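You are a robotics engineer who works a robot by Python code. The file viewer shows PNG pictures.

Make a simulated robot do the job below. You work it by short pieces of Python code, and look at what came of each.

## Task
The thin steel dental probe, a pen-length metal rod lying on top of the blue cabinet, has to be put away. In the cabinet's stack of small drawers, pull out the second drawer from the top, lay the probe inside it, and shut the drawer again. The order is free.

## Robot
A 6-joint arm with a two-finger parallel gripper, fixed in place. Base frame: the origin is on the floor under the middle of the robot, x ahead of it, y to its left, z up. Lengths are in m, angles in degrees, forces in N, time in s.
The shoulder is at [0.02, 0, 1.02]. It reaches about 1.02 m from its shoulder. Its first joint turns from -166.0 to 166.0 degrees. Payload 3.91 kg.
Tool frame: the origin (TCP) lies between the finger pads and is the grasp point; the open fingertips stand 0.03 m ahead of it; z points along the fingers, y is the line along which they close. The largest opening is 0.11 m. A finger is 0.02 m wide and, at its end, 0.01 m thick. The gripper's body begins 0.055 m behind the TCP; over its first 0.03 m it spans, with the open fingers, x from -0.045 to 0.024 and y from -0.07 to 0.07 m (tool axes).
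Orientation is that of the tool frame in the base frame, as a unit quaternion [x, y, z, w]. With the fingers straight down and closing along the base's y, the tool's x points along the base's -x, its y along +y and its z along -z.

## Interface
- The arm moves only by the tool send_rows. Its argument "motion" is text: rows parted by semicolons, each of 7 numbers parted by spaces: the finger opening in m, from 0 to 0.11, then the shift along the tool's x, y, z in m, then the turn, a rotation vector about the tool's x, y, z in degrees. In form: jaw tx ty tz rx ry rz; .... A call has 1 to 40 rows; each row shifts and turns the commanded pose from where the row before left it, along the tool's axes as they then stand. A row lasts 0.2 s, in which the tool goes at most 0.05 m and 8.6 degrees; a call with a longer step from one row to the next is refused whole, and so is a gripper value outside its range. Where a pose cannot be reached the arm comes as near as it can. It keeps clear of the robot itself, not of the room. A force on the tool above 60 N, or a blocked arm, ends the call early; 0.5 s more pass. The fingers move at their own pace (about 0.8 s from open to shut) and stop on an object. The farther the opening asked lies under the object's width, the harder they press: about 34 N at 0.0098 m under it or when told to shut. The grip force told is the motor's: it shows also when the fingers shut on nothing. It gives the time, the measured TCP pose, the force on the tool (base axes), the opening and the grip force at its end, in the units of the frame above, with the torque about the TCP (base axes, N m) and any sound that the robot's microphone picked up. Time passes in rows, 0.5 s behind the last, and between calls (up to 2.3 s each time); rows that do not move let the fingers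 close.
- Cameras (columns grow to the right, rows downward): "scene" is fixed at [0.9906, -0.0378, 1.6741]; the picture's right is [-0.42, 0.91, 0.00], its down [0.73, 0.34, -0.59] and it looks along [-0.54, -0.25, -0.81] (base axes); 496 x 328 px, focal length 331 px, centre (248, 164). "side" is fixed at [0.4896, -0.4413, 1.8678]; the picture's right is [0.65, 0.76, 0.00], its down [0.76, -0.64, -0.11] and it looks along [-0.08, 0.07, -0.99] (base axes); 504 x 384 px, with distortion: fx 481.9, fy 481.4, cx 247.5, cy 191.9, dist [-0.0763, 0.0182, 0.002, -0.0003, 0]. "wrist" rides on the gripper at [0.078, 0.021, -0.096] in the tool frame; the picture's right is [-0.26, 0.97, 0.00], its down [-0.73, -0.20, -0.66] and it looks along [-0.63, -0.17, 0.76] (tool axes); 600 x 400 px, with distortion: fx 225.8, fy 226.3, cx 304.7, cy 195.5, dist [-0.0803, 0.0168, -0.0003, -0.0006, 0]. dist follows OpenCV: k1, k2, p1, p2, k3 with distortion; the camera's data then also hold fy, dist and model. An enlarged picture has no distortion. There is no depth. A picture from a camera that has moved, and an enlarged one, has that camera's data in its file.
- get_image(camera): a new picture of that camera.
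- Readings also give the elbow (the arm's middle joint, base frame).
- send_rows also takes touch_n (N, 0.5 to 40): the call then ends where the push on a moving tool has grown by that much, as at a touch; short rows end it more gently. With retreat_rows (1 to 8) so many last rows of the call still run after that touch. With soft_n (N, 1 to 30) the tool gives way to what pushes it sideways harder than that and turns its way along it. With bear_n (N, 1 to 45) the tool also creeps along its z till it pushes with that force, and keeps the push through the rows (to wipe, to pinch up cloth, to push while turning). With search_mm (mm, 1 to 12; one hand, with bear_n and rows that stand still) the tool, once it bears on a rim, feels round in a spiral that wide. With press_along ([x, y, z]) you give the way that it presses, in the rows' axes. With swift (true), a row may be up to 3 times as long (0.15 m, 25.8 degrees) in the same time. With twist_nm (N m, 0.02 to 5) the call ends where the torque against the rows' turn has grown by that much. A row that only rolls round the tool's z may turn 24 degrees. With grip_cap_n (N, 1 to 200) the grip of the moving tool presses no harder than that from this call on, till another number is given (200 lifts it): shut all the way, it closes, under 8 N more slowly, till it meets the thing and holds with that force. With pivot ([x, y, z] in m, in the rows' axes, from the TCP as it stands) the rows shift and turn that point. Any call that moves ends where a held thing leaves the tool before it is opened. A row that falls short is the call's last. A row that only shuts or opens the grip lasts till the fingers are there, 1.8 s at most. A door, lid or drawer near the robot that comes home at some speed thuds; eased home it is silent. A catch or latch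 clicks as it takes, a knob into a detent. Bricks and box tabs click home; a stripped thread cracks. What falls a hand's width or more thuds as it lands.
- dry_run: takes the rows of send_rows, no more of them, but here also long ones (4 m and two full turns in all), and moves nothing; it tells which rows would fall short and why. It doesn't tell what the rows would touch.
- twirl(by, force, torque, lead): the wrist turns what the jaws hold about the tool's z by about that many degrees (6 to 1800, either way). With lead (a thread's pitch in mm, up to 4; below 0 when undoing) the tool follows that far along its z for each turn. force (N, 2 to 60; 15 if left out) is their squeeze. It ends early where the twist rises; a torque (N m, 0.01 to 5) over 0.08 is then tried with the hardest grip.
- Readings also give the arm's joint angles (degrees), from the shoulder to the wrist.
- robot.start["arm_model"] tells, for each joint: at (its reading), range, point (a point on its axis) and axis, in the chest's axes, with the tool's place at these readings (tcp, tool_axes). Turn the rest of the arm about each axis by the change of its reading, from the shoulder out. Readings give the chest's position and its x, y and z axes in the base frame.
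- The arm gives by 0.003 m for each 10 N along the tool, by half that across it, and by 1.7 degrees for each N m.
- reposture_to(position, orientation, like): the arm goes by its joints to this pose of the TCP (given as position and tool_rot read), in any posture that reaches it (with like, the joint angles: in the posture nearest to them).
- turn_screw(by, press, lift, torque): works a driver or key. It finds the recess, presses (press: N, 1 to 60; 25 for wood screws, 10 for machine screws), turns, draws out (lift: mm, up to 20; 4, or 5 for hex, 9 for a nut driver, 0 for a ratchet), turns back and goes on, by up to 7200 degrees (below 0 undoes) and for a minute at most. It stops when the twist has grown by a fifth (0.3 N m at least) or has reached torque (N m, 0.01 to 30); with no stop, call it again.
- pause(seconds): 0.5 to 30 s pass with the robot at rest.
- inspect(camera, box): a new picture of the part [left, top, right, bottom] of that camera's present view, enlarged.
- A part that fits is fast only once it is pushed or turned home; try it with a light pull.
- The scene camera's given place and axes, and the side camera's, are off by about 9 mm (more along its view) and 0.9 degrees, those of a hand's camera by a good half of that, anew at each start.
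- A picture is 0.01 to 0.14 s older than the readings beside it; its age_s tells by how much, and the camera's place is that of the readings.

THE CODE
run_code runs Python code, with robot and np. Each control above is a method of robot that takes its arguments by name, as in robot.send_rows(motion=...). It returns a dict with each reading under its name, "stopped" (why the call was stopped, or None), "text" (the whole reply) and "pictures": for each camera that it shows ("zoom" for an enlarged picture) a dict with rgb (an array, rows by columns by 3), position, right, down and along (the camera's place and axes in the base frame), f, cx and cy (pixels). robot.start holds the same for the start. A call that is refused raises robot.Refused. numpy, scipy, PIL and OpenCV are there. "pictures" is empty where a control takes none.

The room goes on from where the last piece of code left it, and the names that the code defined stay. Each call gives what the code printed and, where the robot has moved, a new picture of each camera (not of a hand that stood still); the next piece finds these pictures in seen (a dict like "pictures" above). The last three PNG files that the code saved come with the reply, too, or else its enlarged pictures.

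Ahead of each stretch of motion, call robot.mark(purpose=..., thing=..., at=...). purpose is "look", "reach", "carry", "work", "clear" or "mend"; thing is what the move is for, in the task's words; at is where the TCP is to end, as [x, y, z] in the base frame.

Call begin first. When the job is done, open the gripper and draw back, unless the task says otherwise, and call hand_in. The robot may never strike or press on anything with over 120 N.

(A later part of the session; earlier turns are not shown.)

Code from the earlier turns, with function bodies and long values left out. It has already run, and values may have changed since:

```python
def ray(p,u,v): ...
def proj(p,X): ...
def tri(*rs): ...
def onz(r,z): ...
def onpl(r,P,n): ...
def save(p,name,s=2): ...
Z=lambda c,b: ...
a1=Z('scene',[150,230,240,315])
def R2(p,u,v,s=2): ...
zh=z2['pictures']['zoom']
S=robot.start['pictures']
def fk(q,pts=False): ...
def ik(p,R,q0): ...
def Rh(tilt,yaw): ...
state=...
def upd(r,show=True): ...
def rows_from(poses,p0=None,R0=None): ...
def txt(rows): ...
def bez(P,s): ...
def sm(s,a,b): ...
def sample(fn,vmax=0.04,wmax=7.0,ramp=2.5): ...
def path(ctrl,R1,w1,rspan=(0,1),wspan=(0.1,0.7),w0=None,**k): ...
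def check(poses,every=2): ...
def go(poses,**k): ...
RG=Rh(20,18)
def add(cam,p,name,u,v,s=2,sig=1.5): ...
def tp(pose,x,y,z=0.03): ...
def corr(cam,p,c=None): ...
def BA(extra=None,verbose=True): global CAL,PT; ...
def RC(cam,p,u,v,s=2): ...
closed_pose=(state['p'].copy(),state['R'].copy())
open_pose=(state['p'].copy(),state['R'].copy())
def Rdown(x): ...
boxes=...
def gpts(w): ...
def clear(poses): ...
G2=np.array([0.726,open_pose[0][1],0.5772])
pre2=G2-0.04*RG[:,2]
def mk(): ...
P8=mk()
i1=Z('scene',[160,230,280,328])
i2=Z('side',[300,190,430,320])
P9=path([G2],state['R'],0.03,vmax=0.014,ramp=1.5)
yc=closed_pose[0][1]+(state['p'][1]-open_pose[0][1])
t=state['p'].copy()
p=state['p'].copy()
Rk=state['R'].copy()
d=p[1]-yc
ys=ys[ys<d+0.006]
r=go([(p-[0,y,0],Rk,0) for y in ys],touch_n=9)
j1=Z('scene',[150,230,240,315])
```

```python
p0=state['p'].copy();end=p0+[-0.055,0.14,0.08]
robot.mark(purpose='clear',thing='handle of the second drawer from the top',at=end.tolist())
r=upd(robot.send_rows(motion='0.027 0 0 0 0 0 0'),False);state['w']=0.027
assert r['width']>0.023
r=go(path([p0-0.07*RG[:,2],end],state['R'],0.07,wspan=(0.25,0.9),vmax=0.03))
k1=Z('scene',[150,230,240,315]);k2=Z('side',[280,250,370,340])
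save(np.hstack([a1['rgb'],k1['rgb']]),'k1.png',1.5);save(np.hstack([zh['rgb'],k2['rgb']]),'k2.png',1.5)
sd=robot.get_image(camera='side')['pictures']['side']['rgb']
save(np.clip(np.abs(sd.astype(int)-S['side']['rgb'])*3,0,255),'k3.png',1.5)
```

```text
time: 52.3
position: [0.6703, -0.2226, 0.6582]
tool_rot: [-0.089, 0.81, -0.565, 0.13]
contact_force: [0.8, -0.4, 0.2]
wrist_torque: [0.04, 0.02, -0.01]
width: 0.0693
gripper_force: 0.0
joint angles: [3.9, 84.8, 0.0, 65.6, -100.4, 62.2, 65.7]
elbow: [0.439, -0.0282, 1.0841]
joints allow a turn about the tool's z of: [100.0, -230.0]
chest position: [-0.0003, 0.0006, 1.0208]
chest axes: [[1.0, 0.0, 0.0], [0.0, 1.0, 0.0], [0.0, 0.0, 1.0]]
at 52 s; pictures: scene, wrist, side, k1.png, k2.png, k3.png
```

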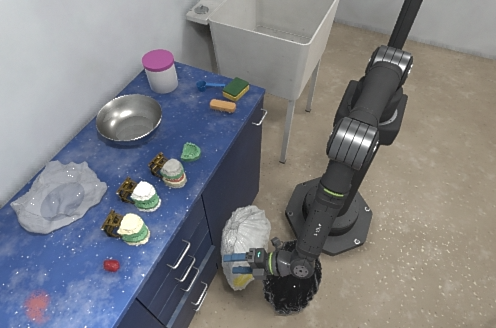

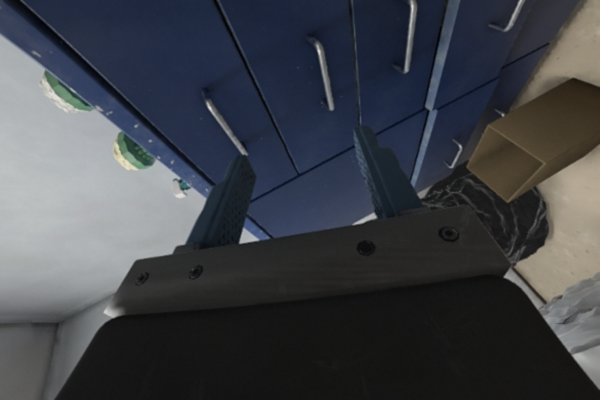

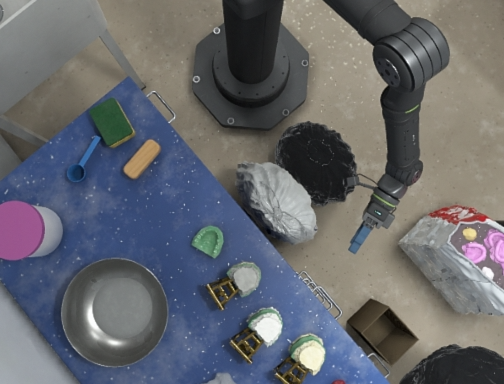

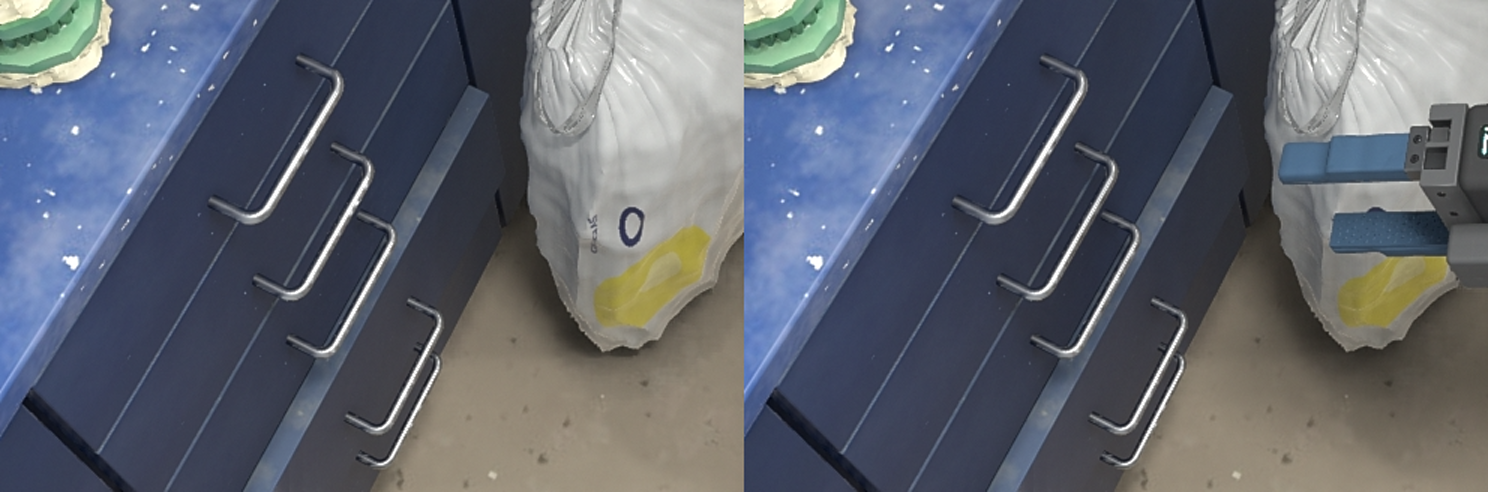

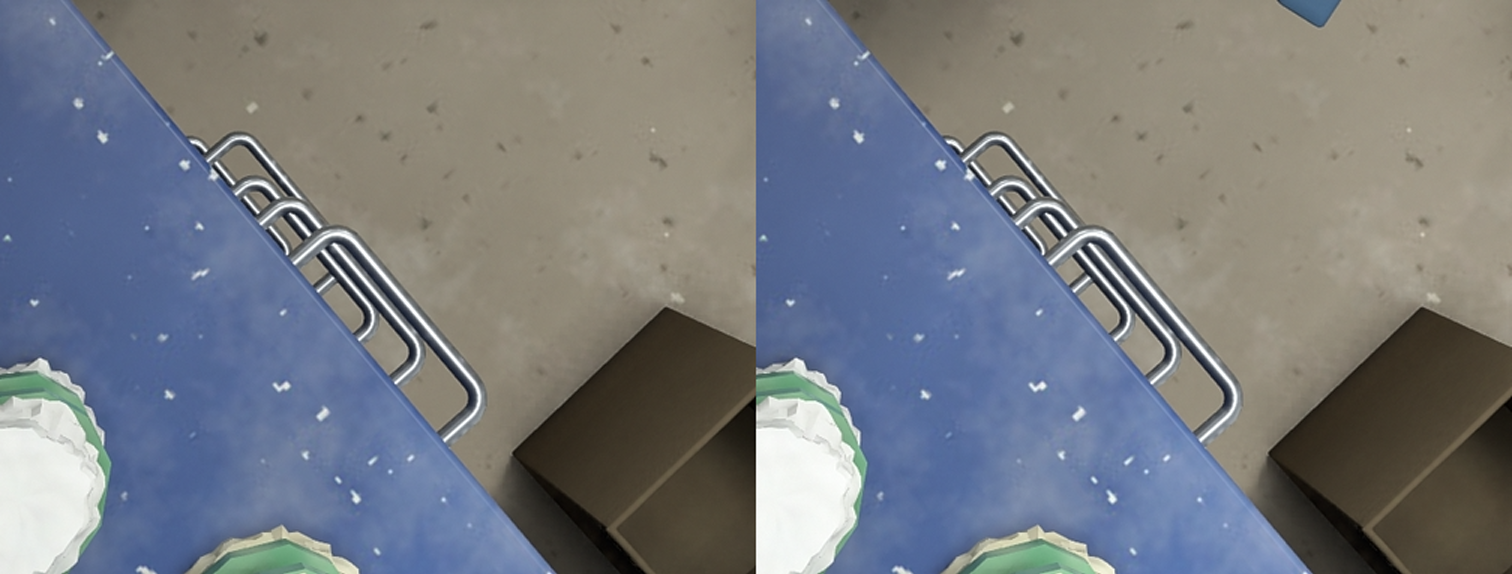

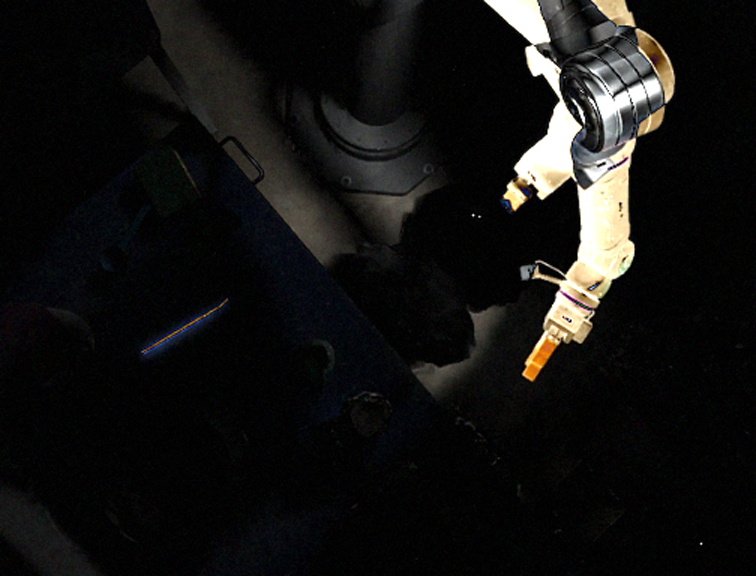

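Request:
hand_in()

```text
Handed in.
```

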